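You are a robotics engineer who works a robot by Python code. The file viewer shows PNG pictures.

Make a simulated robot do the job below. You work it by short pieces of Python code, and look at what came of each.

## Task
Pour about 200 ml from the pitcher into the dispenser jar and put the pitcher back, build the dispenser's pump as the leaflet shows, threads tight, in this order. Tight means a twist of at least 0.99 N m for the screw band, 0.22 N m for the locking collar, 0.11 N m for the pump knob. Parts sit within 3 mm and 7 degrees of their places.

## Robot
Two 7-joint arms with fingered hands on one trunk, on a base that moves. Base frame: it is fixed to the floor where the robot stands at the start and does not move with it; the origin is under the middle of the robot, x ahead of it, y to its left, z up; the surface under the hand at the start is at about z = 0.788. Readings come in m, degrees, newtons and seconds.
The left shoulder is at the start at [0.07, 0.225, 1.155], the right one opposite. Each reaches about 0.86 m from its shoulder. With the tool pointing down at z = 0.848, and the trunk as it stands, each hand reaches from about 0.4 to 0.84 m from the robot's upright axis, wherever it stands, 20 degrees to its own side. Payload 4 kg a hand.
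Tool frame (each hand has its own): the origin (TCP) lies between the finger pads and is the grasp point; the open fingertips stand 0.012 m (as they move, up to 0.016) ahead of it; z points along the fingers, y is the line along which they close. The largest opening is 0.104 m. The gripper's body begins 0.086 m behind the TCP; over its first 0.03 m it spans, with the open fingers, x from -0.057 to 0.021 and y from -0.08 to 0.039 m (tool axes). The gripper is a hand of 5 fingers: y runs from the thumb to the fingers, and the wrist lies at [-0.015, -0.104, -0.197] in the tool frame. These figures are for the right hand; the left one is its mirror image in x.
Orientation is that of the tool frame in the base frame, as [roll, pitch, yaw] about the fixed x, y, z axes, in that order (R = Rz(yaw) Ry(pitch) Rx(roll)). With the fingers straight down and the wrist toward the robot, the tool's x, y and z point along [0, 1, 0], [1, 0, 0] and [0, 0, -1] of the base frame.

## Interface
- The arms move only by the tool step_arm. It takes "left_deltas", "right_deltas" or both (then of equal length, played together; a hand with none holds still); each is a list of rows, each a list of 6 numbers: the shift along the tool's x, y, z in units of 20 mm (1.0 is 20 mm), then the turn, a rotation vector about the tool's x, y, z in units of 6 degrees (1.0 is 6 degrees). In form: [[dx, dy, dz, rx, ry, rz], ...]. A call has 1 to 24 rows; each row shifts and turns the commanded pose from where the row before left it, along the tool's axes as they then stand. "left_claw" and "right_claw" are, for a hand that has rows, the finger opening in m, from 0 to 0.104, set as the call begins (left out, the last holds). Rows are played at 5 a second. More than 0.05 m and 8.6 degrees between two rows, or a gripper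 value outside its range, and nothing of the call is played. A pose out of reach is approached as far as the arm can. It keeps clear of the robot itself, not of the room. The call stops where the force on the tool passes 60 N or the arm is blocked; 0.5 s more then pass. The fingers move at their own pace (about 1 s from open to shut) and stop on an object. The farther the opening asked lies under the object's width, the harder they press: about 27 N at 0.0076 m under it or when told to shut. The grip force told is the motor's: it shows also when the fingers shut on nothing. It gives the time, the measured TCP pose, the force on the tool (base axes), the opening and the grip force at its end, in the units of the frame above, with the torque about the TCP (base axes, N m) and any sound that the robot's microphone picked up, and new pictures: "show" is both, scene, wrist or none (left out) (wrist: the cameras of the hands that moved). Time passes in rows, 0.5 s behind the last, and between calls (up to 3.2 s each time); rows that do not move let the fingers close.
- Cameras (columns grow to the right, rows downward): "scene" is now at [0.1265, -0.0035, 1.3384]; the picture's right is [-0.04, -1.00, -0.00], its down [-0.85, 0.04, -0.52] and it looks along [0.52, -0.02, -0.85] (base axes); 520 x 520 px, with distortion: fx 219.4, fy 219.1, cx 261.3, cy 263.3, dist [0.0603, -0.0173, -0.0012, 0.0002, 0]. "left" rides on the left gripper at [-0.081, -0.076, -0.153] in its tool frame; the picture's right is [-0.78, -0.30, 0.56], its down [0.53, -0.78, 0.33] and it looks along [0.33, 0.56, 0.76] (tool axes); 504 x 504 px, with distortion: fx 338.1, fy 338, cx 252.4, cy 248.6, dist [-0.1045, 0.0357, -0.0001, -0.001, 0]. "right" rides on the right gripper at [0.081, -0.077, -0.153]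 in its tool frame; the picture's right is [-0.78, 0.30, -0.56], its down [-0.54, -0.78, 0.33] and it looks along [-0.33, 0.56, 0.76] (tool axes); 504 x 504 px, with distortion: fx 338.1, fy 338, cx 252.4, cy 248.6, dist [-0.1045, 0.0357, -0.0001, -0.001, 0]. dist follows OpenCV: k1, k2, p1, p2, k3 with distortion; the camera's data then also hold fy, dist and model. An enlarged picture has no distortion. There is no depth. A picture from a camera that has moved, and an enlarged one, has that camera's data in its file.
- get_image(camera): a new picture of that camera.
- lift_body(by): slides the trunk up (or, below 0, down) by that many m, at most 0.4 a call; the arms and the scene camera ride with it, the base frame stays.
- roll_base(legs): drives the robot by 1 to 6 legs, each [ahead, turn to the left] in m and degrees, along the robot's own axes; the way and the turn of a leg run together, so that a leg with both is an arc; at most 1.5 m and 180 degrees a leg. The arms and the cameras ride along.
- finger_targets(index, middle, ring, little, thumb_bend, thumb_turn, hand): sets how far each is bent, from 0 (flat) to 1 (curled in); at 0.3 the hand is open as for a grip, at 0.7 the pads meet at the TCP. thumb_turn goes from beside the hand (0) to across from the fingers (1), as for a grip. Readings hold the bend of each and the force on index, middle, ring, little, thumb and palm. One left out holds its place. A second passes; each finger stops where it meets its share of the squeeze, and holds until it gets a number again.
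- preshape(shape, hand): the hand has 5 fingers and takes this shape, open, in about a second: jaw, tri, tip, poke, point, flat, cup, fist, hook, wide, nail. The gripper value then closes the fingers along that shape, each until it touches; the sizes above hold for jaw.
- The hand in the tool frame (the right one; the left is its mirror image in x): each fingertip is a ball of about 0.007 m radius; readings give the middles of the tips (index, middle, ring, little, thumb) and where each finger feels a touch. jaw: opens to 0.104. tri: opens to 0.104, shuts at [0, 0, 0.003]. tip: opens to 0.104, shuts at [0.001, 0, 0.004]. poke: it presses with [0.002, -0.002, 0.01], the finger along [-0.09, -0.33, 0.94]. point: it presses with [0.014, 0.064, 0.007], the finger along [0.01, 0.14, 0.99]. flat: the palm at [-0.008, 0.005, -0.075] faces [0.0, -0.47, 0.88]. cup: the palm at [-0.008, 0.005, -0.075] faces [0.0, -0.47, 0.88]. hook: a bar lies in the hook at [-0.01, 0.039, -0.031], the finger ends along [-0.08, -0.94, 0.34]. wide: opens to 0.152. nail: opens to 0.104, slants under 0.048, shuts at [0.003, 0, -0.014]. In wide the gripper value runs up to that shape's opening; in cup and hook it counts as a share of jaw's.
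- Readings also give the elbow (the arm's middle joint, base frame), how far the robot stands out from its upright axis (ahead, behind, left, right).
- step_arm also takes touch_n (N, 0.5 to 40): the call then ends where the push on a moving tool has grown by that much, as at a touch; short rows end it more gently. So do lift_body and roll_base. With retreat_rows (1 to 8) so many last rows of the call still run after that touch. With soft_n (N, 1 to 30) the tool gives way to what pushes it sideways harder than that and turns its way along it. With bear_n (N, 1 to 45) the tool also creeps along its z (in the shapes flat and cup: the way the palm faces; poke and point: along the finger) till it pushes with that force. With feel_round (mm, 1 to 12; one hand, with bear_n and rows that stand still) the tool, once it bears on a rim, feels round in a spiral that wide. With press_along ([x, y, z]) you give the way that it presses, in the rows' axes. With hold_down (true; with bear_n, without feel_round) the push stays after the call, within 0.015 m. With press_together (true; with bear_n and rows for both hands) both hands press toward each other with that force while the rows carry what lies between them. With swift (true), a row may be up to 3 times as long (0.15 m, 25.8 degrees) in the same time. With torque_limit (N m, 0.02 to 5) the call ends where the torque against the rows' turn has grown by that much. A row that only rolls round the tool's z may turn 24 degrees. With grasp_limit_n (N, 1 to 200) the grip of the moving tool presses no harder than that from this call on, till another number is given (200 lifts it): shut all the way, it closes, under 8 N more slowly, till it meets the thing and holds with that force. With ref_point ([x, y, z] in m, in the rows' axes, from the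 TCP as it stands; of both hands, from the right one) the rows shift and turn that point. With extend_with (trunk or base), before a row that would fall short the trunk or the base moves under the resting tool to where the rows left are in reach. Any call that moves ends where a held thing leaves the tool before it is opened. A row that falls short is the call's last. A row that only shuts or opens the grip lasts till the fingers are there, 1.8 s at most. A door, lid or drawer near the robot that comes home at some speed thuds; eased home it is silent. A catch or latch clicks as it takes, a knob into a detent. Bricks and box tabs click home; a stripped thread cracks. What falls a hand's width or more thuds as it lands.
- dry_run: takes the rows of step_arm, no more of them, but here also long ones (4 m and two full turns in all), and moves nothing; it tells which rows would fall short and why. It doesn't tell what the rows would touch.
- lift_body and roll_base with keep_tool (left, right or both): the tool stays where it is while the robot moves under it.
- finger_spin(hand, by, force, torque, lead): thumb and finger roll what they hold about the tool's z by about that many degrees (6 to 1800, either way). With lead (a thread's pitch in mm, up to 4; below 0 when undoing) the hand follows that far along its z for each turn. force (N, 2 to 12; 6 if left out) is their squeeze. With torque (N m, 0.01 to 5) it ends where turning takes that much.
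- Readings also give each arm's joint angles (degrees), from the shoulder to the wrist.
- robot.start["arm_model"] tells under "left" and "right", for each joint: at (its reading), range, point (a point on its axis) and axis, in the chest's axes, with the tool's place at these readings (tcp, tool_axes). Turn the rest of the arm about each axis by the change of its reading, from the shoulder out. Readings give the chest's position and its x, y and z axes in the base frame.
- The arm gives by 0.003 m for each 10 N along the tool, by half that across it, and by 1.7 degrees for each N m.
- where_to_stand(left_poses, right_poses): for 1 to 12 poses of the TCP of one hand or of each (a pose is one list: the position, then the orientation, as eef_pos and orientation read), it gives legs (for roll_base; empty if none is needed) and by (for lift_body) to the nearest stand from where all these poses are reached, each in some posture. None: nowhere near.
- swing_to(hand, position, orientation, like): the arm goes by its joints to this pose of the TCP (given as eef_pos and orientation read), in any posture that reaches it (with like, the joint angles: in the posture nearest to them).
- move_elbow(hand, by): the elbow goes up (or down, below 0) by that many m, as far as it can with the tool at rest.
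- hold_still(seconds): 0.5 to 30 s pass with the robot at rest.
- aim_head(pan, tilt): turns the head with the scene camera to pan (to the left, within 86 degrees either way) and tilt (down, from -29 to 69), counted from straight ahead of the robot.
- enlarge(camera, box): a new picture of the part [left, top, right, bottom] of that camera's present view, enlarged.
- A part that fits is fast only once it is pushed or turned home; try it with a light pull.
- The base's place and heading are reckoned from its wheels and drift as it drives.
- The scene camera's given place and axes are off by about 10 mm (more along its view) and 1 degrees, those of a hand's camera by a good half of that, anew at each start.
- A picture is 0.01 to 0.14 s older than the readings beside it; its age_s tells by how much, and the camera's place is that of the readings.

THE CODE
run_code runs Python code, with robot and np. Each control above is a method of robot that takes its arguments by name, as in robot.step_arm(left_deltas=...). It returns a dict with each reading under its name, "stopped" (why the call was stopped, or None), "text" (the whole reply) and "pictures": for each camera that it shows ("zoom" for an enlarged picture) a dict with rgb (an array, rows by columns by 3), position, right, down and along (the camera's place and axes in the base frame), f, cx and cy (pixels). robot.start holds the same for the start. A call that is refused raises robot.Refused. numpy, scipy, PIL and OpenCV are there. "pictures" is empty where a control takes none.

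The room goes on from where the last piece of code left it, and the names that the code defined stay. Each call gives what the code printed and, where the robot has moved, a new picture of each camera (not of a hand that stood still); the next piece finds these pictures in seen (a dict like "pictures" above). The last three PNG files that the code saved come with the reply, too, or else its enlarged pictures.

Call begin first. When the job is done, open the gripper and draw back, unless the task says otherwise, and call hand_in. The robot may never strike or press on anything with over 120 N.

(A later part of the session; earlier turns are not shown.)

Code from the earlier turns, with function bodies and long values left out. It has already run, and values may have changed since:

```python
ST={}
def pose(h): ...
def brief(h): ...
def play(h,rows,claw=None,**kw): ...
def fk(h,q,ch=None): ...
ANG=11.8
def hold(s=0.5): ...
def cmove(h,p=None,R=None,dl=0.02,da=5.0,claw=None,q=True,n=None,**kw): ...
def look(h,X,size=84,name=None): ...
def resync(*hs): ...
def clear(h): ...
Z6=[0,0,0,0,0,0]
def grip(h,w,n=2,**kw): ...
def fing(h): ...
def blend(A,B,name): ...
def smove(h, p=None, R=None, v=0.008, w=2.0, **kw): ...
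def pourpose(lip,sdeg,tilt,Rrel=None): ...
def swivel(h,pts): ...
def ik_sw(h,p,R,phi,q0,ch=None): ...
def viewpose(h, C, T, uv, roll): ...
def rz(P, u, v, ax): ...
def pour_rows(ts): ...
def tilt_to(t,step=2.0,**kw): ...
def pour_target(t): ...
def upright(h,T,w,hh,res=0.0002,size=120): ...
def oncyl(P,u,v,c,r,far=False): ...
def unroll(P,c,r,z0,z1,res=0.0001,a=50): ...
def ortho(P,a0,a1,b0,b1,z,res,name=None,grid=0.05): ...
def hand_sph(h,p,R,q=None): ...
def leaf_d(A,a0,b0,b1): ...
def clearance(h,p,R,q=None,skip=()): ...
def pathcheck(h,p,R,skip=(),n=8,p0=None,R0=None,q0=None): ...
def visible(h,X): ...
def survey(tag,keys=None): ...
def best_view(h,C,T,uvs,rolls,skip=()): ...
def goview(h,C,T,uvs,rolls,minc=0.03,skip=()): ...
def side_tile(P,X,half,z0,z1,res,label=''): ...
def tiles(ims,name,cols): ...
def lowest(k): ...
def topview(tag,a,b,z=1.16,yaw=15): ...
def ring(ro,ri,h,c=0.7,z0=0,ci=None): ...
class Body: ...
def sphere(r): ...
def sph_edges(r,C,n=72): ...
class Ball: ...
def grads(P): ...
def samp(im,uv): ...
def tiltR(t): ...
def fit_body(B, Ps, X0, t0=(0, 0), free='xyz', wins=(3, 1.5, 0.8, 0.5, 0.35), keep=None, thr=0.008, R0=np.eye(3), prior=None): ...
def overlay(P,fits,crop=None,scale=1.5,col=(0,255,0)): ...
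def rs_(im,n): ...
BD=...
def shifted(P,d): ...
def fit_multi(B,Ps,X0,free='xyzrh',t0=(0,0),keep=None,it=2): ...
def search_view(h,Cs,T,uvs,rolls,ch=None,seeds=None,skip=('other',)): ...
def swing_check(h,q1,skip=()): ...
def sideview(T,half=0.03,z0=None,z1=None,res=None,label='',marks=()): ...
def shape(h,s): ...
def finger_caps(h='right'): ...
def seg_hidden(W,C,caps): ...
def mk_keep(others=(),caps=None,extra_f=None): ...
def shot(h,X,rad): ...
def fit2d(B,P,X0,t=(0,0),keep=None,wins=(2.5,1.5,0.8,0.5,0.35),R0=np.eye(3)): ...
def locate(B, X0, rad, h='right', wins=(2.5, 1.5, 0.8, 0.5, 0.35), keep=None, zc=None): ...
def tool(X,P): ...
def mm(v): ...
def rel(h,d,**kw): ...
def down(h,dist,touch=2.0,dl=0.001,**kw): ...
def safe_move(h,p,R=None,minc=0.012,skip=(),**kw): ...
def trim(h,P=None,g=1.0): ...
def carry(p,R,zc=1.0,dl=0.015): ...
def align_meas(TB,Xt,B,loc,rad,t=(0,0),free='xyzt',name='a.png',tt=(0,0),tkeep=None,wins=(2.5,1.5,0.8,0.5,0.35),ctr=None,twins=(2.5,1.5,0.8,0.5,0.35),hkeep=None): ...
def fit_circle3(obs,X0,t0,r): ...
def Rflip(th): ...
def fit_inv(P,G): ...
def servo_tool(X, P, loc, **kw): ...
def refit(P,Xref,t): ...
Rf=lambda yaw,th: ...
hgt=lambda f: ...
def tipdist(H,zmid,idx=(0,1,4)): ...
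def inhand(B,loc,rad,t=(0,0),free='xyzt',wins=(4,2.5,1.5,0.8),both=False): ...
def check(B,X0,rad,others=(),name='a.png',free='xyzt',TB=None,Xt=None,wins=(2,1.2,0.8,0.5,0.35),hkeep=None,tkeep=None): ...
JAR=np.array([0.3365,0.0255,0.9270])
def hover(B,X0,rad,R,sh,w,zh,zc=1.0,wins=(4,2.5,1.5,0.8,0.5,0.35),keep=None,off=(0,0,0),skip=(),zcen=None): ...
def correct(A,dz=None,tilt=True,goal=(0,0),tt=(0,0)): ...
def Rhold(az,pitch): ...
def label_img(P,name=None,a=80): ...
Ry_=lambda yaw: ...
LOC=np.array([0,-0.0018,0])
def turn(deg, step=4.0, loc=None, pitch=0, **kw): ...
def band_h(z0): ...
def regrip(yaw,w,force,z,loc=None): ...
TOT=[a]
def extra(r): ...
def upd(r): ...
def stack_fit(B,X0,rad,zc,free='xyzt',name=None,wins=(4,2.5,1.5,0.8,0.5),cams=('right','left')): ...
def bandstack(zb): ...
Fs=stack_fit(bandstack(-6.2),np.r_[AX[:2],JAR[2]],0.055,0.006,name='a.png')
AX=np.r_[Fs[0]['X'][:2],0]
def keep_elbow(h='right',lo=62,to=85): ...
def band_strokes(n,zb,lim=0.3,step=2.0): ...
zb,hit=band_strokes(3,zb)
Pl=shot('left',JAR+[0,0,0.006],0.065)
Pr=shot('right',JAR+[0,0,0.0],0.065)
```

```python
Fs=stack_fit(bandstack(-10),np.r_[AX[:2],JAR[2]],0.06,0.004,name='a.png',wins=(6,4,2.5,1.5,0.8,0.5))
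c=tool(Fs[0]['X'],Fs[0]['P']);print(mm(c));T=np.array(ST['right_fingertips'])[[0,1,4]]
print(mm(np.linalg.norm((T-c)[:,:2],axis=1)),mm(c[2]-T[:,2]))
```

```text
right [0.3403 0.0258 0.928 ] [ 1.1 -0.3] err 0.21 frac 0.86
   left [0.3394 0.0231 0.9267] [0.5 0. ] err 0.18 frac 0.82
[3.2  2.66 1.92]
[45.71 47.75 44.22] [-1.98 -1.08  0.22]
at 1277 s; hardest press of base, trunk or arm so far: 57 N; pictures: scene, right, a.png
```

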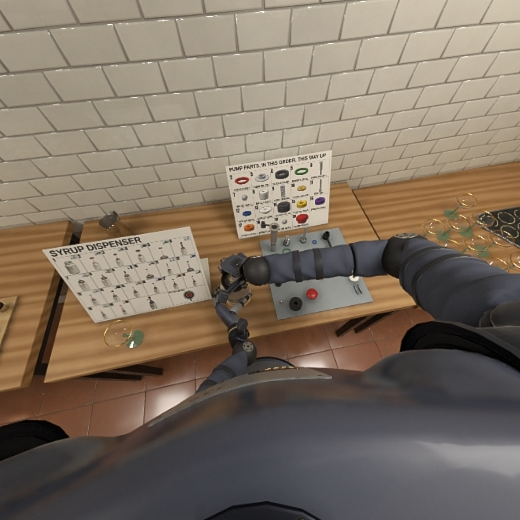

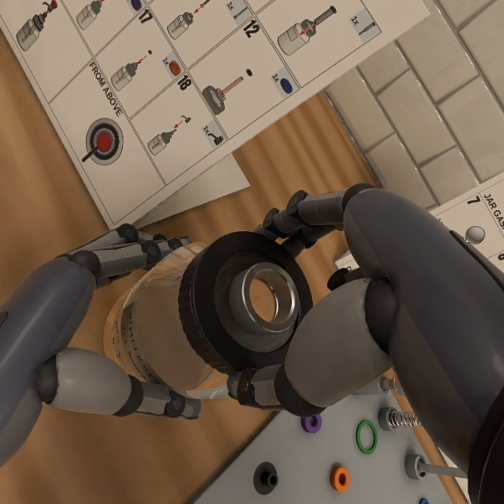

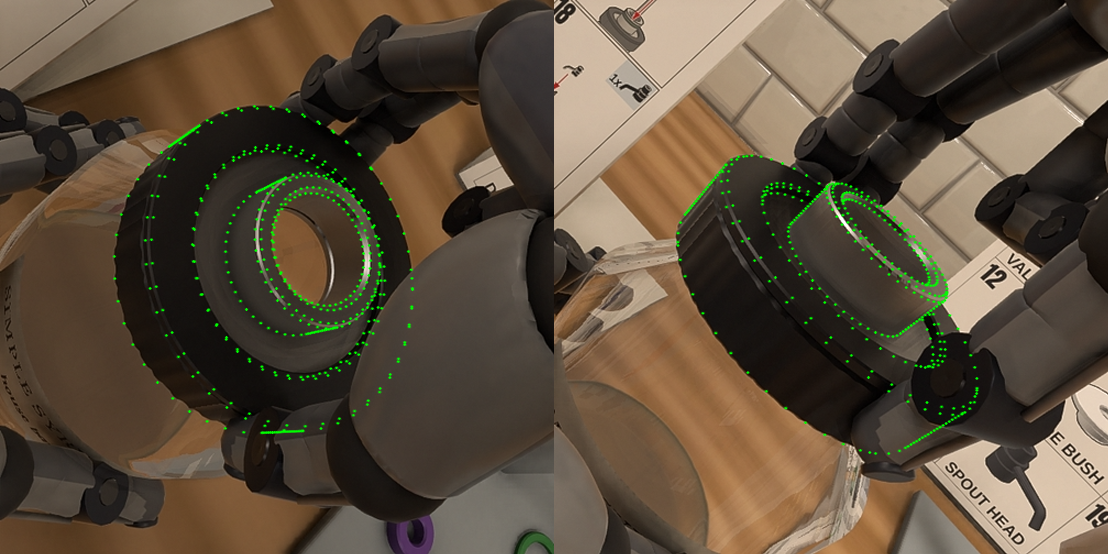

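```python
import inspect
hold(0.5);brief('right');fing('right');brief('left');fing('left')
print(LOC,AX,JAR)
```

```text
right: t=1277.3 p=[0.3417 0.0223 0.9296] o=[178.9, 0.1, 133.5] F=[-1.2, -4.8, 2.5] M=[-0.11, -0.08, 0.23] w=0.0593 g=26.2 ff=[0.1, 0.0, 0.0, 0.0, 0.0, 0.1] q=[44.3, 25.2, -89.9, 99.8, 12.1, -56.2, 60.9] el=[0.264, -0.3671, 1.1971]
  right w=0.0593 g=26.2 ff=[0.1, 0.0, 0.0, 0.0, 0.0, 0.1] bend=[0.39, 0.39, 1.0, 1.0, 0.58, 1.0] F=[-1.2, -4.8, 2.5] M=[-0.11, -0.08, 0.23]
   tips=[[0.0122, 0.0468, 0.0038], [-0.0076, 0.0467, 0.0027], [-0.0248, -0.0074, -0.0618], [-0.0364, -0.0076, -0.0674], [-0.0094, -0.0376, 0.0017]] {}
left: t=1277.3 p=[0.3288 0.0299 0.8565] o=[179.1, 70.2, 162.5] F=[0.8, 2.9, 0.4] M=[0.04, -0.07, -0.12] w=0.0982 g=27.4 ff=[14.1, 8.5, 4.3, 0.0, 24.4, 0.0] q=[-8.1, -0.6, -42.6, 63.6, -101.0, -53.4, -163.9] el=[-0.0917, 0.1282, 1.0872]
  left w=0.0982 g=27.4 ff=[14.1, 8.5, 4.3, 0.0, 24.4, 0.0] bend=[0.3, 0.33, 0.36, 0.37, 0.33, 0.98] F=[0.8, 2.9, 0.4] M=[0.04, -0.07, -0.12]
   tips=[[-0.0057, 0.058, 0.0025], [0.0117, 0.0548, 0.0049], [0.027, 0.052, 0.0015], [0.0426, 0.0509, -0.015], [0.0008, -0.055, 0.0029]] {'left_touch': [[-0.0075, 0.0469, -0.013], [0.0109, 0.0502, 0.0062], [0.0269, 0.0474, 0.002], None, [0.0008, -0.049, -0.0032]]}
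[ 0.     -0.0018  0.    ] [0.3384 0.0247 0.    ] [0.3365 0.0255 0.927 ]
at 1277 s; hardest press of base, trunk or arm so far: 57 N; pictures: scene, right
```

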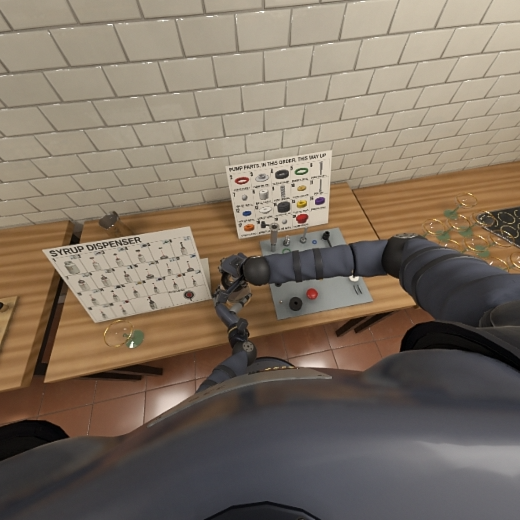

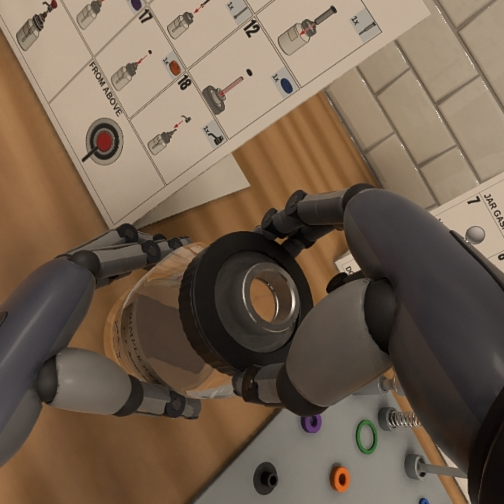

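```python
grip('right',0.102,3)
hold(1.0);brief('right');fing('right');fing('left')
print(BD.keys())
```

```text
  right w=0.0953 g=0.1 ff=[0.1, 0.1, 0.0, 0.1, 0.0, 0.0] bend=[0.32, 0.31, 0.95, 0.96, 0.34, 0.97] F=[-1.0, 0.0, -0.4] M=[-0.01, 0.01, 0.01]
   tips=[[0.0084, 0.0576, 0.0035], [-0.0091, 0.0575, 0.0038], [-0.0252, -0.0075, -0.0562], [-0.0359, -0.0078, -0.0614], [0.0001, -0.0587, 0.0014]] {}
right: t=1284.6 p=[0.3416 0.0225 0.9295] o=[178.9, 0.2, 133.3] F=[-0.3, 0.7, 0.3] M=[-0.05, 0.0, 0.0] w=0.0953 g=0.1 ff=[0.0, 0.0, 0.0, 0.0, 0.0, 0.0] q=[44.3, 25.3, -89.9, 99.9, 12.0, -56.2, 60.9] el=[0.264, -0.3671, 1.1971]
  right w=0.0953 g=0.1 ff=[0.0, 0.0, 0.0, 0.0, 0.0, 0.0] bend=[0.32, 0.31, 0.95, 0.96, 0.34, 0.97] F=[-0.3, 0.7, 0.3] M=[-0.05, 0.0, 0.0]
   tips=[[0.0084, 0.0576, 0.0035], [-0.0091, 0.0575, 0.0038], [-0.0252, -0.0075, -0.0562], [-0.0359, -0.0078, -0.0614], [0.0001, -0.0587, 0.0014]] {}
  left w=0.0974 g=27.3 ff=[17.7, 7.7, 3.6, 0.0, 27.3, 0.0] bend=[0.3, 0.34, 0.36, 0.37, 0.33, 0.98] F=[-0.5, 2.5, 2.5] M=[0.08, -0.04, -0.06]
   tips=[[-0.0048, 0.0579, 0.0023], [0.0117, 0.0548, 0.0049], [0.0283, 0.0508, 0.001], [0.0426, 0.0509, -0.015], [0.0008, -0.0555, 0.0033]] {'left_touch': [[-0.0076, 0.0465, -0.0127], [0.0116, 0.0493, 0.0062], [0.0273, 0.048, 0.003], None, [-0.0001, -0.0502, -0.0034]]}
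dict_keys(['yellow', 'purple', 'orange', 'blue', 'green', 'cage', 'ball2', 'ball1', 'bush', 'gasket', 'plate', 'band', 'collar', 'knob', 'barrel', 'piston', 'spout', 'spring'])
at 1285 s; hardest press of base, trunk or arm so far: 57 N; pictures: scene, right
```

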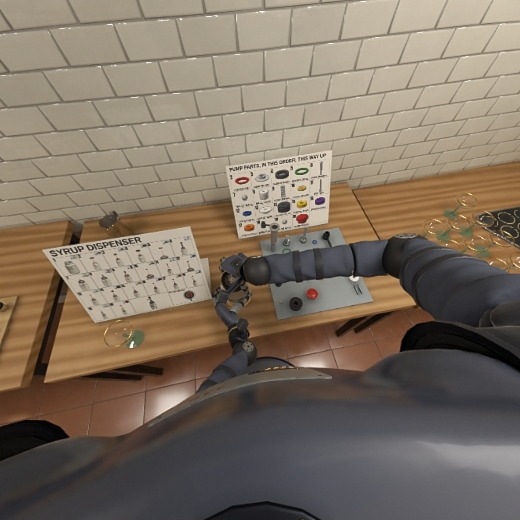

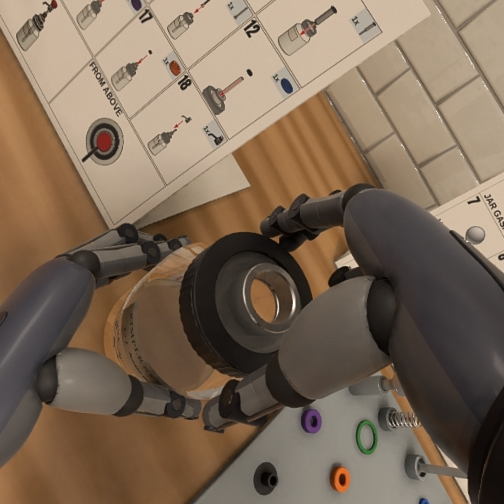

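```python
Fs=stack_fit(bandstack(-10),np.array([0.3395,0.0252,0.9275]),0.055,0.005,name='a.png')
print(ST['right_shape'])
```

```text
right [0.3409 0.0255 0.9276] [ 1.4 -0.5] err 0.20 frac 0.80
   left [0.3399 0.0236 0.9265] [0.5 0.1] err 0.19 frac 0.79
tri
at 1289 s; hardest press of base, trunk or arm so far: 57 N; pictures: scene, a.png
```

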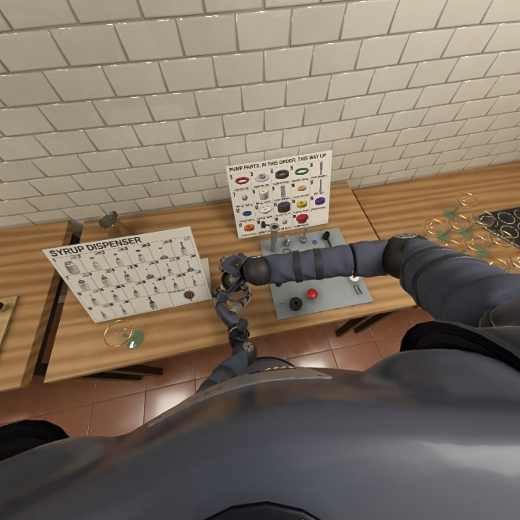

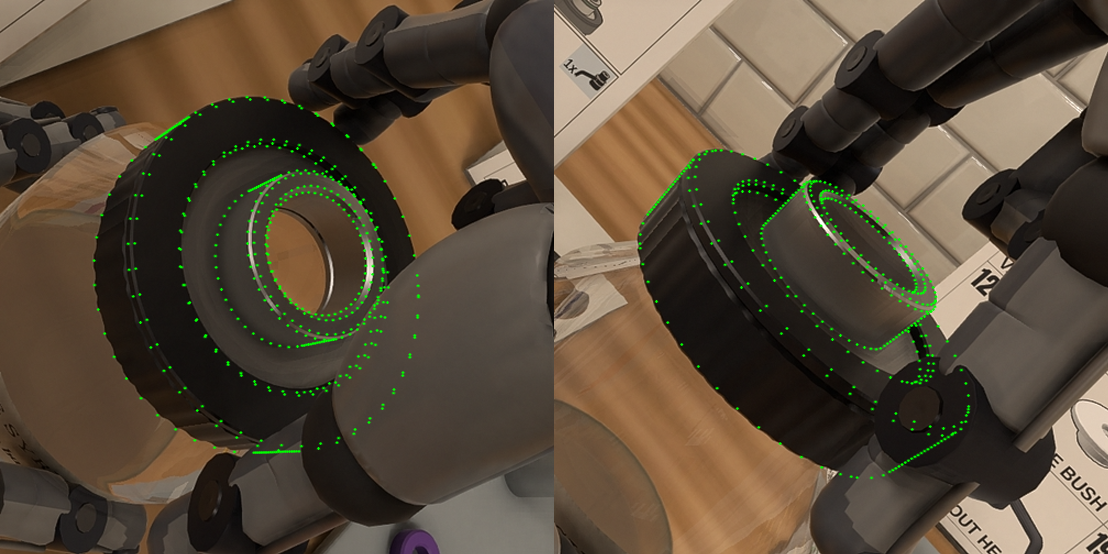

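```python
AX=np.array([0.3405,0.0250,0]);resync('right')
rel('right',[0,0,0.03],dl=0.01)
shape('right','jaw');play('right',[Z6],claw=0.104)
LB=np.array([-0.005,-0.001,0])
cmove('right',np.r_[AX[:2],0.96]-Ry_(45)@LB,Ry_(45),dl=0.005,da=4);keep_elbow()
down('right',0.03,touch=3,dl=0.003)
hold();brief('right');fing('right')
grip('right',0.0,5,grasp_limit_n=200);hold();fing('right');fing('left')
```

```text
down: hit=False z=0.9295 F=[0.3, -1.5, 0.4] ff=[0.0, 0.0, 0.0, 0.1, 0.1, 0.0]
right: t=1298.1 p=[0.3372 0.0268 0.9295] o=[178.5, -0.5, 146.4] F=[-0.2, 0.1, 0.6] M=[0.0, -0.01, -0.02] w=0.103 g=0.1 ff=[0.0, 0.0, 0.0, 0.1, 0.0, 0.1] q=[48.5, 26.5, -93.4, 98.4, 20.3, -45.7, 49.0] el=[0.2773, -0.3676, 1.2157]
  right w=0.103 g=0.1 ff=[0.0, 0.0, 0.0, 0.1, 0.0, 0.1] bend=[0.3, 0.31, 0.3, 0.31, 0.3, 0.97] F=[-0.2, 0.1, 0.6] M=[0.0, -0.01, -0.02]
   tips=[[0.0058, 0.058, 0.0031], [-0.011, 0.058, 0.003], [-0.027, 0.0604, 0.0007], [-0.0416, 0.057, -0.0188], [0.0003, -0.0586, 0.0019]] {}
  right w=0.0736 g=26.9 ff=[12.4, 8.0, 3.2, 0.0, 25.9, 0.0] bend=[0.42, 0.4, 0.44, 0.45, 0.44, 0.99] F=[-1.0, -0.7, -0.1] M=[-0.06, 0.03, 0.1]
   tips=[[0.0059, 0.0443, 0.0044], [-0.0116, 0.0463, 0.0042], [-0.028, 0.0411, 0.0], [-0.0438, 0.0423, -0.0118], [-0.0005, -0.0433, 0.0028]] {'right_touch': [[0.0053, 0.0401, 0.0045], [-0.0117, 0.0407, 0.0033], [-0.026, 0.0356, 0.0004], None, [0.0, -0.0386, 0.0029]]}
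  right w=0.0736 g=26.9 ff=[12.5, 8.3, 3.4, 0.0, 25.7, 0.1] bend=[0.42, 0.4, 0.44, 0.45, 0.44, 0.99] F=[-1.1, -0.9, 0.8] M=[-0.03, 0.02, 0.12]
   tips=[[0.0059, 0.0443, 0.0044], [-0.0116, 0.0463, 0.0042], [-0.028, 0.0411, 0.0], [-0.0438, 0.0423, -0.0118], [-0.0005, -0.0433, 0.0028]] {'right_touch': [[0.0052, 0.0399, 0.0043], [-0.0109, 0.041, 0.0044], [-0.0264, 0.0362, -0.0001], None, [-0.0001, -0.0391, 0.0024]]}
  left w=0.0977 g=27.4 ff=[15.5, 8.1, 3.2, 0.0, 24.7, 0.1] bend=[0.31, 0.34, 0.36, 0.37, 0.32, 0.98] F=[-0.6, 2.3, 0.6] M=[0.09, -0.05, -0.08]
   tips=[[-0.0042, 0.057, 0.0028], [0.0129, 0.0537, 0.0051], [0.0286, 0.0526, 0.0019], [0.0426, 0.0509, -0.015], [0.0008, -0.0555, 0.0033]] {'left_touch': [[-0.007, 0.046, -0.0129], [0.011, 0.0496, 0.0067], [0.0286, 0.0474, 0.0025], None, [0.0005, -0.0498, -0.0027]]}
at 1301 s; hardest press of base, trunk or arm so far: 57 N; pictures: scene, right
```

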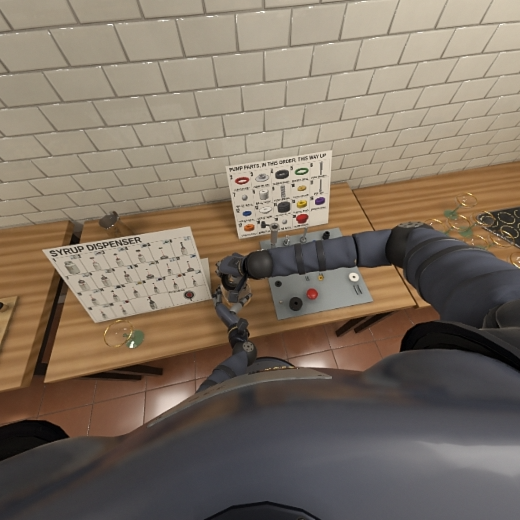

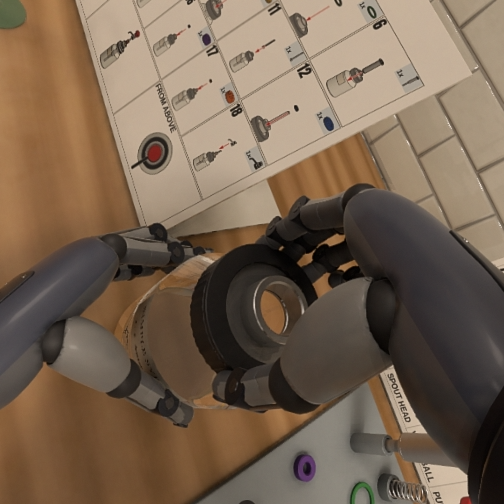

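```python
def logt():
    print('   yaw %.1f'%(ST['right_orientation'][2]-90-ANG),'Mr',ST['right_moment'],'Ml',ST['left_moment'],'Fr',ST['right_wrist_force'],'ffr',ST['right_finger forces'],'thumb',ST['right_fingertips'][4],'idx',ST['right_fingertips'][0],'Lth',ST['left_fingertips'][4],'Lo',ST['left_orientation'])
for i in range(6):
    a,r=turn(3,step=1.0,loc=LB);logt()
    if ST['right_moment'][2]>0.9 or r['stopped']: break
```

```text
turned 2.7 z=0.9294 F=[-0.3, -0.6, -1.4] M=[0.01, 0.01, 0.24] Ml=[0.1, -0.02, -0.09] ff=[12.0, 8.4, 3.7, 0.0, 26.3, 0.0]
   yaw 42.2 Mr [0.01, 0.01, 0.24] Ml [0.1, -0.02, -0.09] Fr [-0.3, -0.6, -1.4] ffr [12.0, 8.4, 3.7, 0.0, 26.3, 0.0] thumb [-0.0013, -0.044, 0.0034] idx [0.0073, 0.0445, 0.0036] Lth [0.0008, -0.0555, 0.0033] Lo [178.9, 70.2, 162.3]
  turned 2.9 z=0.9285 F=[-1.5, -1.3, 0.0] M=[0.05, 0.01, 0.31] Ml=[0.14, -0.02, -0.13] ff=[11.9, 8.4, 3.7, 0.1, 26.5, 0.0]
   yaw 39.3 Mr [0.05, 0.01, 0.31] Ml [0.14, -0.02, -0.13] Fr [-1.5, -1.3, 0.0] ffr [11.9, 8.4, 3.7, 0.1, 26.5, 0.0] thumb [-0.0013, -0.044, 0.0034] idx [0.0067, 0.0426, 0.0042] Lth [0.0008, -0.0555, 0.0033] Lo [178.9, 70.2, 162.3]
  turned 3.0 z=0.9291 F=[-3.3, -0.4, 2.8] M=[-0.03, 0.03, 0.36] Ml=[0.08, -0.07, -0.18] ff=[13.2, 8.2, 3.8, 0.1, 26.3, 0.1]
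   yaw 36.3 Mr [-0.03, 0.03, 0.36] Ml [0.08, -0.07, -0.18] Fr [-3.3, -0.4, 2.8] ffr [13.2, 8.2, 3.8, 0.1, 26.3, 0.1] thumb [-0.0013, -0.044, 0.0034] idx [0.0055, 0.0435, 0.0041] Lth [0.0008, -0.0555, 0.0033] Lo [178.6, 70.4, 161.9]
  turned 2.9 z=0.9291 F=[-0.3, -1.4, 0.5] M=[-0.01, 0.02, 0.46] Ml=[0.08, -0.05, -0.32] ff=[13.3, 8.3, 4.0, 0.1, 26.5, 0.1]
   yaw 33.4 Mr [-0.01, 0.02, 0.46] Ml [0.08, -0.05, -0.32] Fr [-0.3, -1.4, 0.5] ffr [13.3, 8.3, 4.0, 0.1, 26.5, 0.1] thumb [-0.0013, -0.044, 0.0034] idx [0.0055, 0.0435, 0.0041] Lth [0.0008, -0.0555, 0.0033] Lo [179.3, 70.4, 162.4]
  turned 2.5 z=0.9291 F=[0.6, -0.7, 0.4] M=[0.01, 0.02, 0.54] Ml=[0.04, -0.08, -0.34] ff=[13.6, 8.5, 4.1, 0.0, 26.7, 0.0]
   yaw 30.9 Mr [0.01, 0.02, 0.54] Ml [0.04, -0.08, -0.34] Fr [0.6, -0.7, 0.4] ffr [13.6, 8.5, 4.1, 0.0, 26.7, 0.0] thumb [-0.0011, -0.0447, 0.0028] idx [0.0055, 0.0435, 0.0041] Lth [0.0008, -0.0555, 0.0033] Lo [179.3, 70.4, 162.4]
  turned 2.8 z=0.9295 F=[0.2, 0.3, -0.5] M=[-0.02, 0.01, 0.65] Ml=[0.02, -0.06, -0.47] ff=[14.1, 8.9, 3.9, 0.0, 25.9, 0.1]
   yaw 28.1 Mr [-0.02, 0.01, 0.65] Ml [0.02, -0.06, -0.47] Fr [0.2, 0.3, -0.5] ffr [14.1, 8.9, 3.9, 0.0, 25.9, 0.1] thumb [-0.001, -0.0443, 0.0034] idx [0.0055, 0.0435, 0.0041] Lth [0.0008, -0.0555, 0.0033] Lo [179.3, 70.4, 162.0]
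at 1306 s; hardest press of base, trunk or arm so far: 57 N; pictures: scene, right
```

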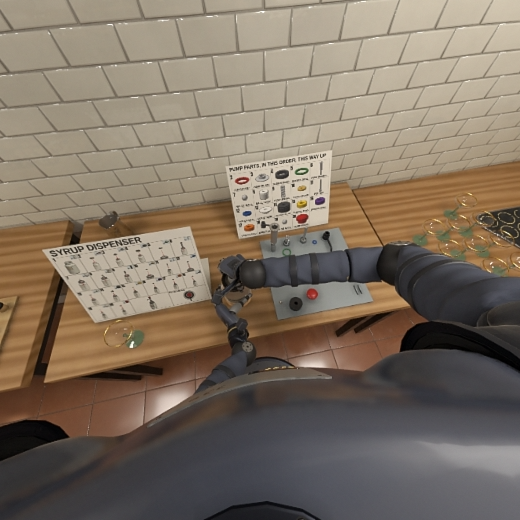

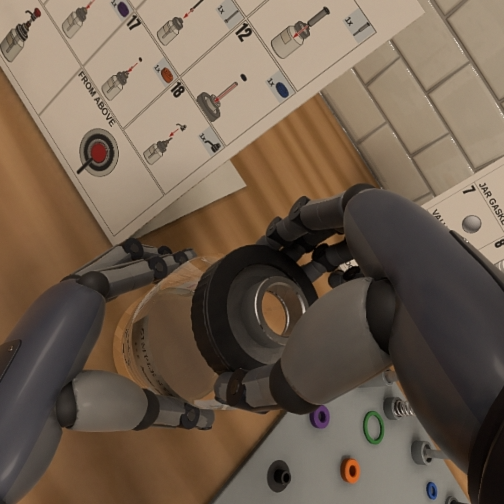

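```python
for i in range(10):
    a,r=turn(3 if ST['right_moment'][2]<1.0 else 2,step=1.0,loc=LB);logt()
    if ST['right_moment'][2]>1.17 or r['stopped']: break
hold(1.0);logt();print({k:v for k,v in ST.items() if 'mean' in k or 'sound' in k})
print(r['text'])
```

```text
turned 3.0 z=0.9291 F=[-1.1, -2.0, 0.5] M=[-0.03, 0.0, 0.57] Ml=[-0.01, -0.06, -0.5] ff=[13.1, 7.8, 3.7, 0.0, 21.5, 0.0]
   yaw 25.1 Mr [-0.03, 0.0, 0.57] Ml [-0.01, -0.06, -0.5] Fr [-1.1, -2.0, 0.5] ffr [13.1, 7.8, 3.7, 0.0, 21.5, 0.0] thumb [-0.001, -0.0443, 0.0034] idx [0.0055, 0.0435, 0.0041] Lth [0.0008, -0.0555, 0.0033] Lo [179.6, 70.4, 162.4]
  turned 3.1 z=0.9292 F=[1.3, -0.2, 1.1] M=[-0.02, -0.07, 0.73] Ml=[0.01, -0.05, -0.51] ff=[13.6, 8.5, 4.5, 0.1, 20.6, 0.0]
   yaw 22.0 Mr [-0.02, -0.07, 0.73] Ml [0.01, -0.05, -0.51] Fr [1.3, -0.2, 1.1] ffr [13.6, 8.5, 4.5, 0.1, 20.6, 0.0] thumb [-0.001, -0.0443, 0.0034] idx [0.006, 0.0413, 0.0042] Lth [0.001, -0.056, 0.0014] Lo [179.6, 70.4, 162.3]
  turned 2.7 z=0.9295 F=[-1.0, -0.1, 0.1] M=[0.04, -0.1, 0.83] Ml=[0.02, -0.06, -0.62] ff=[13.3, 8.3, 4.1, 0.0, 20.6, 0.1]
   yaw 19.3 Mr [0.04, -0.1, 0.83] Ml [0.02, -0.06, -0.62] Fr [-1.0, -0.1, 0.1] ffr [13.3, 8.3, 4.1, 0.0, 20.6, 0.1] thumb [-0.001, -0.0443, 0.0034] idx [0.006, 0.0413, 0.0042] Lth [0.0008, -0.056, 0.0027] Lo [179.2, 70.5, 161.7]
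  turned 3.3 z=0.9294 F=[2.4, -0.7, 1.0] M=[0.01, -0.01, 0.85] Ml=[-0.02, -0.05, -0.62] ff=[15.2, 9.0, 4.4, 0.1, 21.0, 0.1]
   yaw 16.0 Mr [0.01, -0.01, 0.85] Ml [-0.02, -0.05, -0.62] Fr [2.4, -0.7, 1.0] ffr [15.2, 9.0, 4.4, 0.1, 21.0, 0.1] thumb [0.0004, -0.0426, 0.0031] idx [0.006, 0.0427, 0.0039] Lth [0.0007, -0.0554, 0.0022] Lo [179.4, 70.3, 161.9]
  turned 2.6 z=0.9294 F=[2.5, -1.6, -0.2] M=[0.0, 0.05, 0.98] Ml=[0.04, -0.04, -0.72] ff=[15.0, 9.3, 4.9, 0.1, 20.9, 0.1]
   yaw 13.4 Mr [0.0, 0.05, 0.98] Ml [0.04, -0.04, -0.72] Fr [2.5, -1.6, -0.2] ffr [15.0, 9.3, 4.9, 0.1, 20.9, 0.1] thumb [-0.0008, -0.0426, 0.0032] idx [0.006, 0.0427, 0.0039] Lth [0.0016, -0.054, 0.0026] Lo [179.4, 70.3, 161.8]
  turned 3.0 z=0.9296 F=[4.3, -1.5, 0.0] M=[-0.04, 0.04, 0.99] Ml=[-0.02, -0.02, -0.79] ff=[15.3, 9.3, 5.2, 0.0, 19.7, 0.0]
   yaw 10.4 Mr [-0.04, 0.04, 0.99] Ml [-0.02, -0.02, -0.79] Fr [4.3, -1.5, 0.0] ffr [15.3, 9.3, 5.2, 0.0, 19.7, 0.0] thumb [-0.0022, -0.043, 0.0029] idx [0.006, 0.0427, 0.0039] Lth [0.0016, -0.054, 0.0026] Lo [179.4, 70.2, 161.5]
  turned 3.0 z=0.9288 F=[4.1, -2.2, 0.5] M=[-0.02, -0.02, 1.05] Ml=[0.05, -0.06, -0.79] ff=[14.6, 9.5, 5.4, 0.0, 19.4, 0.0]
   yaw 7.4 Mr [-0.02, -0.02, 1.05] Ml [0.05, -0.06, -0.79] Fr [4.1, -2.2, 0.5] ffr [14.6, 9.5, 5.4, 0.0, 19.4, 0.0] thumb [-0.0005, -0.0436, 0.0031] idx [0.006, 0.0427, 0.0039] Lth [0.0003, -0.0532, 0.0035] Lo [179.3, 70.2, 161.5]
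  turned 2.2 z=0.9307 F=[6.5, -2.3, 0.4] M=[-0.02, -0.02, 0.82] Ml=[-0.1, 0.03, -0.72] ff=[15.1, 9.5, 5.5, 0.1, 18.6, 0.0]
   yaw 5.2 Mr [-0.02, -0.02, 0.82] Ml [-0.1, 0.03, -0.72] Fr [6.5, -2.3, 0.4] ffr [15.1, 9.5, 5.5, 0.1, 18.6, 0.0] thumb [0.0012, -0.0423, 0.003] idx [0.006, 0.0427, 0.0039] Lth [0.0007, -0.0521, 0.0036] Lo [180.0, 70.0, 162.1]
  turned 3.0 z=0.9309 F=[8.3, -1.9, 0.2] M=[0.02, -0.02, 0.84] Ml=[-0.12, 0.02, -0.83] ff=[15.8, 10.2, 5.8, 0.0, 18.8, 0.1]
   yaw 2.2 Mr [0.02, -0.02, 0.84] Ml [-0.12, 0.02, -0.83] Fr [8.3, -1.9, 0.2] ffr [15.8, 10.2, 5.8, 0.0, 18.8, 0.1] thumb [-0.0004, -0.042, 0.0028] idx [0.006, 0.0427, 0.0039] Lth [0.0006, -0.052, 0.0044] Lo [-179.9, 70.0, 162.2]
  turned 3.0 z=0.9294 F=[9.4, -2.7, -0.4] M=[0.0, -0.09, 0.95] Ml=[-0.13, 0.04, -0.75] ff=[15.8, 10.9, 6.3, 0.0, 18.8, 0.0]
   yaw -0.8 Mr [0.0, -0.09, 0.95] Ml [-0.13, 0.04, -0.75] Fr [9.4, -2.7, -0.4] ffr [15.8, 10.9, 6.3, 0.0, 18.8, 0.0] thumb [-0.0018, -0.0422, 0.0027] idx [0.006, 0.0427, 0.0039] Lth [-0.0002, -0.0513, 0.0043] Lo [-179.6, 70.0, 162.4]
   yaw -1.0 Mr [0.02, -0.06, 0.94] Ml [-0.12, 0.04, -0.76] Fr [9.7, -2.3, 0.3] ffr [15.7, 11.0, 6.3, 0.0, 18.9, 0.0] thumb [-0.0018, -0.0422, 0.0027] idx [0.006, 0.0427, 0.0039] Lth [-0.0002, -0.0513, 0.0043] Lo [-179.6, 70.1, 162.7]
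{'left_mean force': [-12.21, 0.55, 3.85], 'right_mean force': [9.22, -2.32, -0.14]}
clock: 1315.0
left_eef_pos: [0.3227, 0.0275, 0.8557]
left_orientation: [-179.6, 70.0, 162.4]
left_wrist_force: [-11.7, 1.1, 3.9]
left_moment: [-0.13, 0.04, -0.75]
left_gripper_width: 0.0965
left_grasp_force: 27.4
left_shape: wide
left_bend: [0.34, 0.37, 0.39, 0.37, 0.33, 0.98]
left_finger forces: [7.8, 4.4, 0.4, 0.0, 21.9, 0.0]
left_fingertips: [[-0.0053, 0.0521, 0.0047], [0.0117, 0.0497, 0.0062], [0.0272, 0.0475, 0.0019], [0.0426, 0.0509, -0.015], [-0.0002, -0.0513, 0.0043]]
left_touch: [[-0.0061, 0.0465, 0.0049], [0.0109, 0.0449, 0.0078], [0.0263, 0.042, 0.0063], -, [-0.0003, -0.0477, 0.0047]]
left_joint angles: [-8.9, 0.4, -43.0, 65.1, -100.8, -52.2, -164.3]
left_elbow: [-0.0989, 0.1329, 1.0845]
right_eef_pos: [0.3431, 0.0279, 0.9294]
right_orientation: [179.0, -0.3, 101.0]
right_wrist_force: [9.4, -2.7, -0.4]
right_moment: [0.0, -0.09, 0.95]
right_gripper_width: 0.071
right_grasp_force: 27.4
right_shape: jaw
right_bend: [0.42, 0.39, 0.42, 0.45, 0.47, 1.0]
right_finger forces: [15.8, 10.9, 6.3, 0.0, 18.8, 0.0]
right_fingertips: [[0.006, 0.0427, 0.0039], [-0.0108, 0.0476, 0.0045], [-0.0285, 0.0436, 0.0004], [-0.0438, 0.0423, -0.0118], [-0.0018, -0.0422, 0.0027]]
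right_touch: [[0.0041, 0.0406, 0.0031], [-0.0115, 0.0431, 0.0041], [-0.0276, 0.0396, 0.0004], -, [-0.0029, -0.0382, 0.0023]]
right_joint angles: [35.4, 15.2, -81.6, 96.1, -0.5, -81.0, 82.9]
right_elbow: [0.23, -0.3185, 1.1553]
right joints allow a turn about the tool's z of: [60.0, -80.0]
trunk travel left (down, up): [-0.912, 0.028]
robot x, y, heading: [-0.0876, -0.0837, 12.0]
stands out: [0.516, 0.27, 0.308, 0.353]
chest position: [-0.0872, -0.085, 1.4164]
chest axes: [[0.9784, 0.2068, 0.0005], [-0.2068, 0.9784, 0.0004], [-0.0004, -0.0004, 1.0]]
head pan, tilt: [-11.9, 61.9]
hardest press of base, trunk or arm so far: 57 N
stops so far: 1
at 1316 s; hardest press of base, trunk or arm so far: 57 N; pictures: scene, right, left
```

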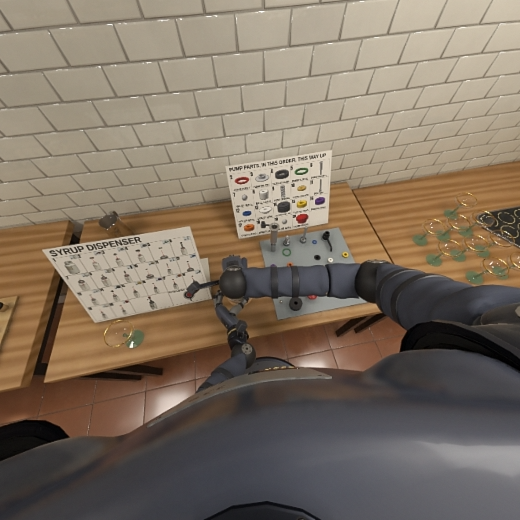

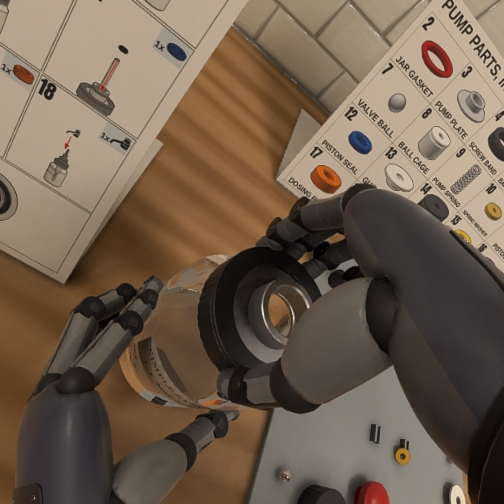

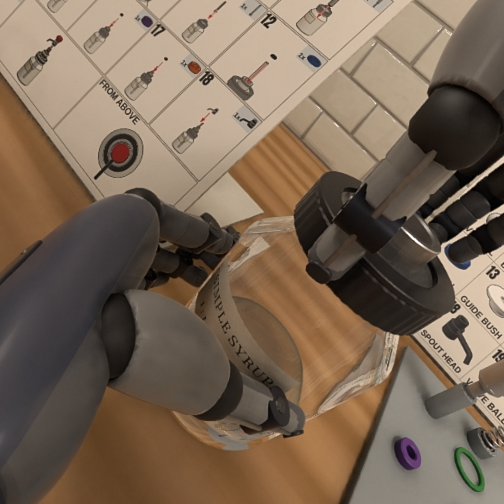

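```python
for i in range(4):
    a,r=turn(-1.5,step=0.75,loc=LB);logt()
    if ST['right_moment'][2]<0.35: break
grip('left',0.135,4);hold();brief('left');brief('right')
Fs=stack_fit(bandstack(-10),np.array([0.3435,0.024,0.9275]),0.055,0.005,name='a.png')
```

```text
turned -1.2 z=0.9295 F=[9.5, -4.5, -0.1] M=[-0.02, -0.01, 0.79] Ml=[-0.13, 0.01, -0.65] ff=[15.7, 10.7, 5.6, 0.0, 19.0, 0.0]
   yaw 0.2 Mr [-0.02, -0.01, 0.79] Ml [-0.13, 0.01, -0.65] Fr [9.5, -4.5, -0.1] ffr [15.7, 10.7, 5.6, 0.0, 19.0, 0.0] thumb [-0.0009, -0.0415, 0.0024] idx [0.006, 0.0427, 0.0039] Lth [-0.0002, -0.0513, 0.0043] Lo [-179.6, 70.1, 162.8]
  turned -1.6 z=0.9295 F=[8.2, -1.9, 0.0] M=[-0.04, 0.0, 0.7] Ml=[-0.12, 0.01, -0.58] ff=[15.9, 10.4, 5.2, 0.0, 18.9, 0.1]
   yaw 1.8 Mr [-0.04, 0.0, 0.7] Ml [-0.12, 0.01, -0.58] Fr [8.2, -1.9, 0.0] ffr [15.9, 10.4, 5.2, 0.0, 18.9, 0.1] thumb [0.0004, -0.0423, 0.0035] idx [0.0062, 0.0438, 0.004] Lth [-0.0002, -0.0513, 0.0043] Lo [-179.7, 70.1, 162.7]
  turned -1.4 z=0.9297 F=[8.9, -2.2, 0.7] M=[-0.02, -0.02, 0.61] Ml=[-0.09, 0.01, -0.51] ff=[16.5, 10.0, 5.3, 0.1, 18.7, 0.0]
   yaw 3.2 Mr [-0.02, -0.02, 0.61] Ml [-0.09, 0.01, -0.51] Fr [8.9, -2.2, 0.7] ffr [16.5, 10.0, 5.3, 0.1, 18.7, 0.0] thumb [0.002, -0.0408, 0.0046] idx [0.0045, 0.044, 0.0043] Lth [-0.0002, -0.0513, 0.0043] Lo [-179.7, 70.1, 162.9]
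  turned -1.0 z=0.9296 F=[9.1, -2.0, -0.3] M=[-0.01, 0.0, 0.39] Ml=[-0.04, -0.01, -0.34] ff=[16.2, 10.0, 5.8, 0.0, 19.6, 0.0]
   yaw 4.2 Mr [-0.01, 0.0, 0.39] Ml [-0.04, -0.01, -0.34] Fr [9.1, -2.0, -0.3] ffr [16.2, 10.0, 5.8, 0.0, 19.6, 0.0] thumb [0.002, -0.0416, 0.003] idx [0.0045, 0.044, 0.0043] Lth [-0.0002, -0.0513, 0.0043] Lo [179.8, 70.1, 162.8]
  left w=0.1345 g=0.1 ff=[0.0, 0.1, 0.0, 0.0, 0.0, 0.1] bend=[0.21, 0.22, 0.19, 0.1, 0.0, 1.0] F=[0.8, 0.9, -0.8] M=[0.0, -0.02, -0.02]
   tips=[[-0.0065, 0.0742, -0.0075], [0.0112, 0.0735, -0.0066], [0.0281, 0.0755, -0.0085], [0.0446, 0.0724, -0.0312], [0.0, -0.0749, -0.008]] {}
left: t=1322.5 p=[0.3222 0.0265 0.8553] o=[180.0, 70.1, 162.4] F=[0.4, 0.3, 0.3] M=[-0.03, 0.0, 0.01] w=0.1345 g=0.1 ff=[0.0, 0.0, 0.1, 0.1, 0.0, 0.0] q=[-9.1, 0.3, -42.9, 65.0, -100.9, -52.6, -164.3] el=[-0.0992, 0.1296, 1.0929]
right: t=1322.5 p=[0.3435 0.0294 0.9311] o=[178.6, -0.5, 105.3] F=[4.7, 0.6, -0.5] M=[0.03, -0.15, 0.01] w=0.0701 g=26.5 ff=[12.9, 9.4, 6.3, 0.0, 23.3, 0.0] q=[35.9, 16.5, -82.4, 97.2, 0.0, -78.3, 80.2] el=[0.2303, -0.321, 1.1575]
   right [0.3549 0.0189 0.9142] [ 0.6 -1.5] err 0.22 frac 0.51
   left [0.3489 0.0203 0.9257] [ 0.1 -2.4] err 0.17 frac 0.64
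at 1323 s; hardest press of base, trunk or arm so far: 57 N; pictures: scene, right, left, a.png
```

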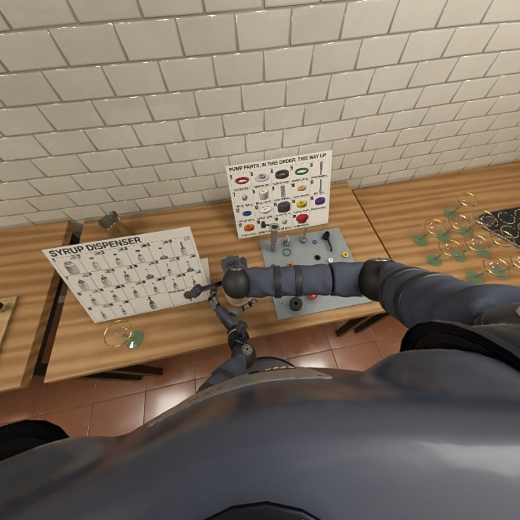

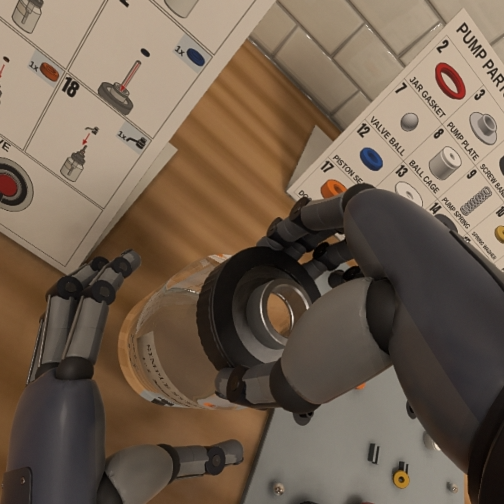

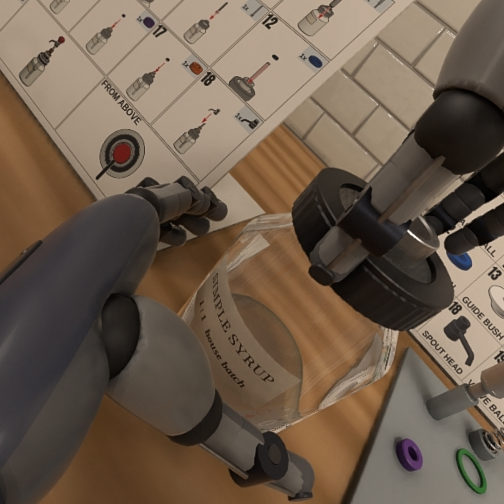

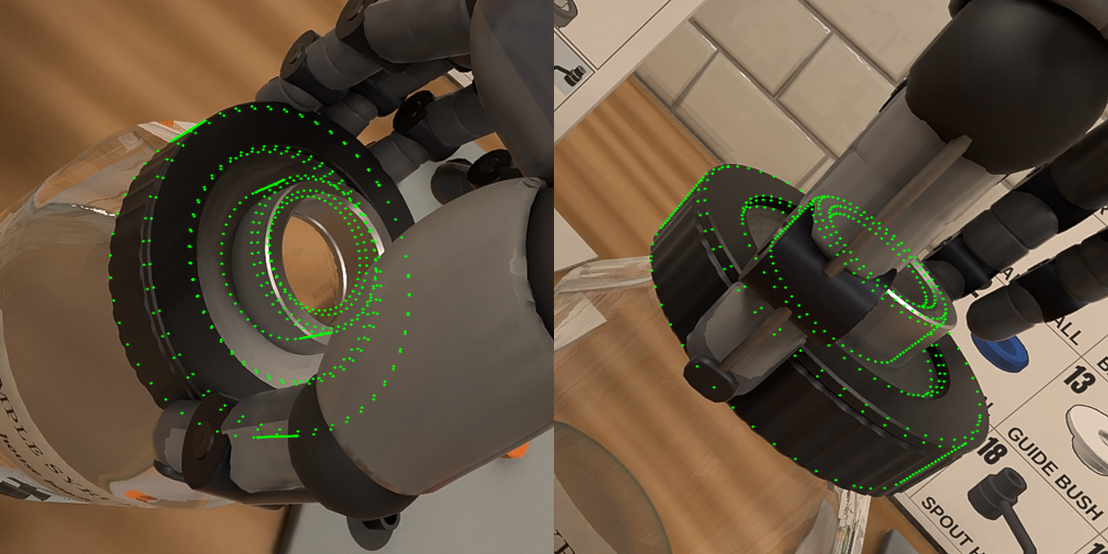

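```python
for i in range(4):
    hold();F=np.array(ST['right_mean force']);print(F)
    if np.linalg.norm(F[:2])<1.2: break
    rel('right',np.r_[F[:2]*0.0003,0],dl=0.001)
grip('right',0.104,3)
rel('right',[0,0,0.035],dl=0.01)
Fs=stack_fit(bandstack(-10),np.array([0.349,0.022,0.9275]),0.055,0.005,name='a.png')
JAR=np.r_[(Fs[0]['X'][:2]+Fs[1]['X'][:2])/2,0.927]
P=look('left',np.r_[JAR[:2],0.855],230)
J0=JAR.copy();JAR=np.r_[Fs[1]['X'][:2],0.927];label_img(P,'b.png');JAR=J0
```

```text
[ 3.75 -0.14  0.11]
[ 3.89 -0.07  0.12]
[ 2.11 -0.97  0.04]
[ 2.48 -0.58  0.31]
  right w=0.0985 g=0.2 ff=[0.1, 0.0, 0.0, 0.1, 0.0, 0.0] bend=[0.3, 0.3, 0.3, 0.33, 0.34, 0.97] F=[-0.8, -0.7, -0.3] M=[-0.03, 0.02, -0.01]
   tips=[[0.0058, 0.0587, 0.0033], [-0.0112, 0.059, 0.0038], [-0.0285, 0.0596, 0.0002], [-0.0415, 0.0539, -0.0187], [-0.0001, -0.0603, 0.0012]] {}
   right [0.3467 0.0206 0.9276] [ 1.4 -0.8] err 0.16 frac 0.83
   left [0.3449 0.0177 0.9266] [ 0.6 -0. ] err 0.19 frac 0.79
at 1334 s; hardest press of base, trunk or arm so far: 57 N; pictures: scene, right, a.png, b.png
```

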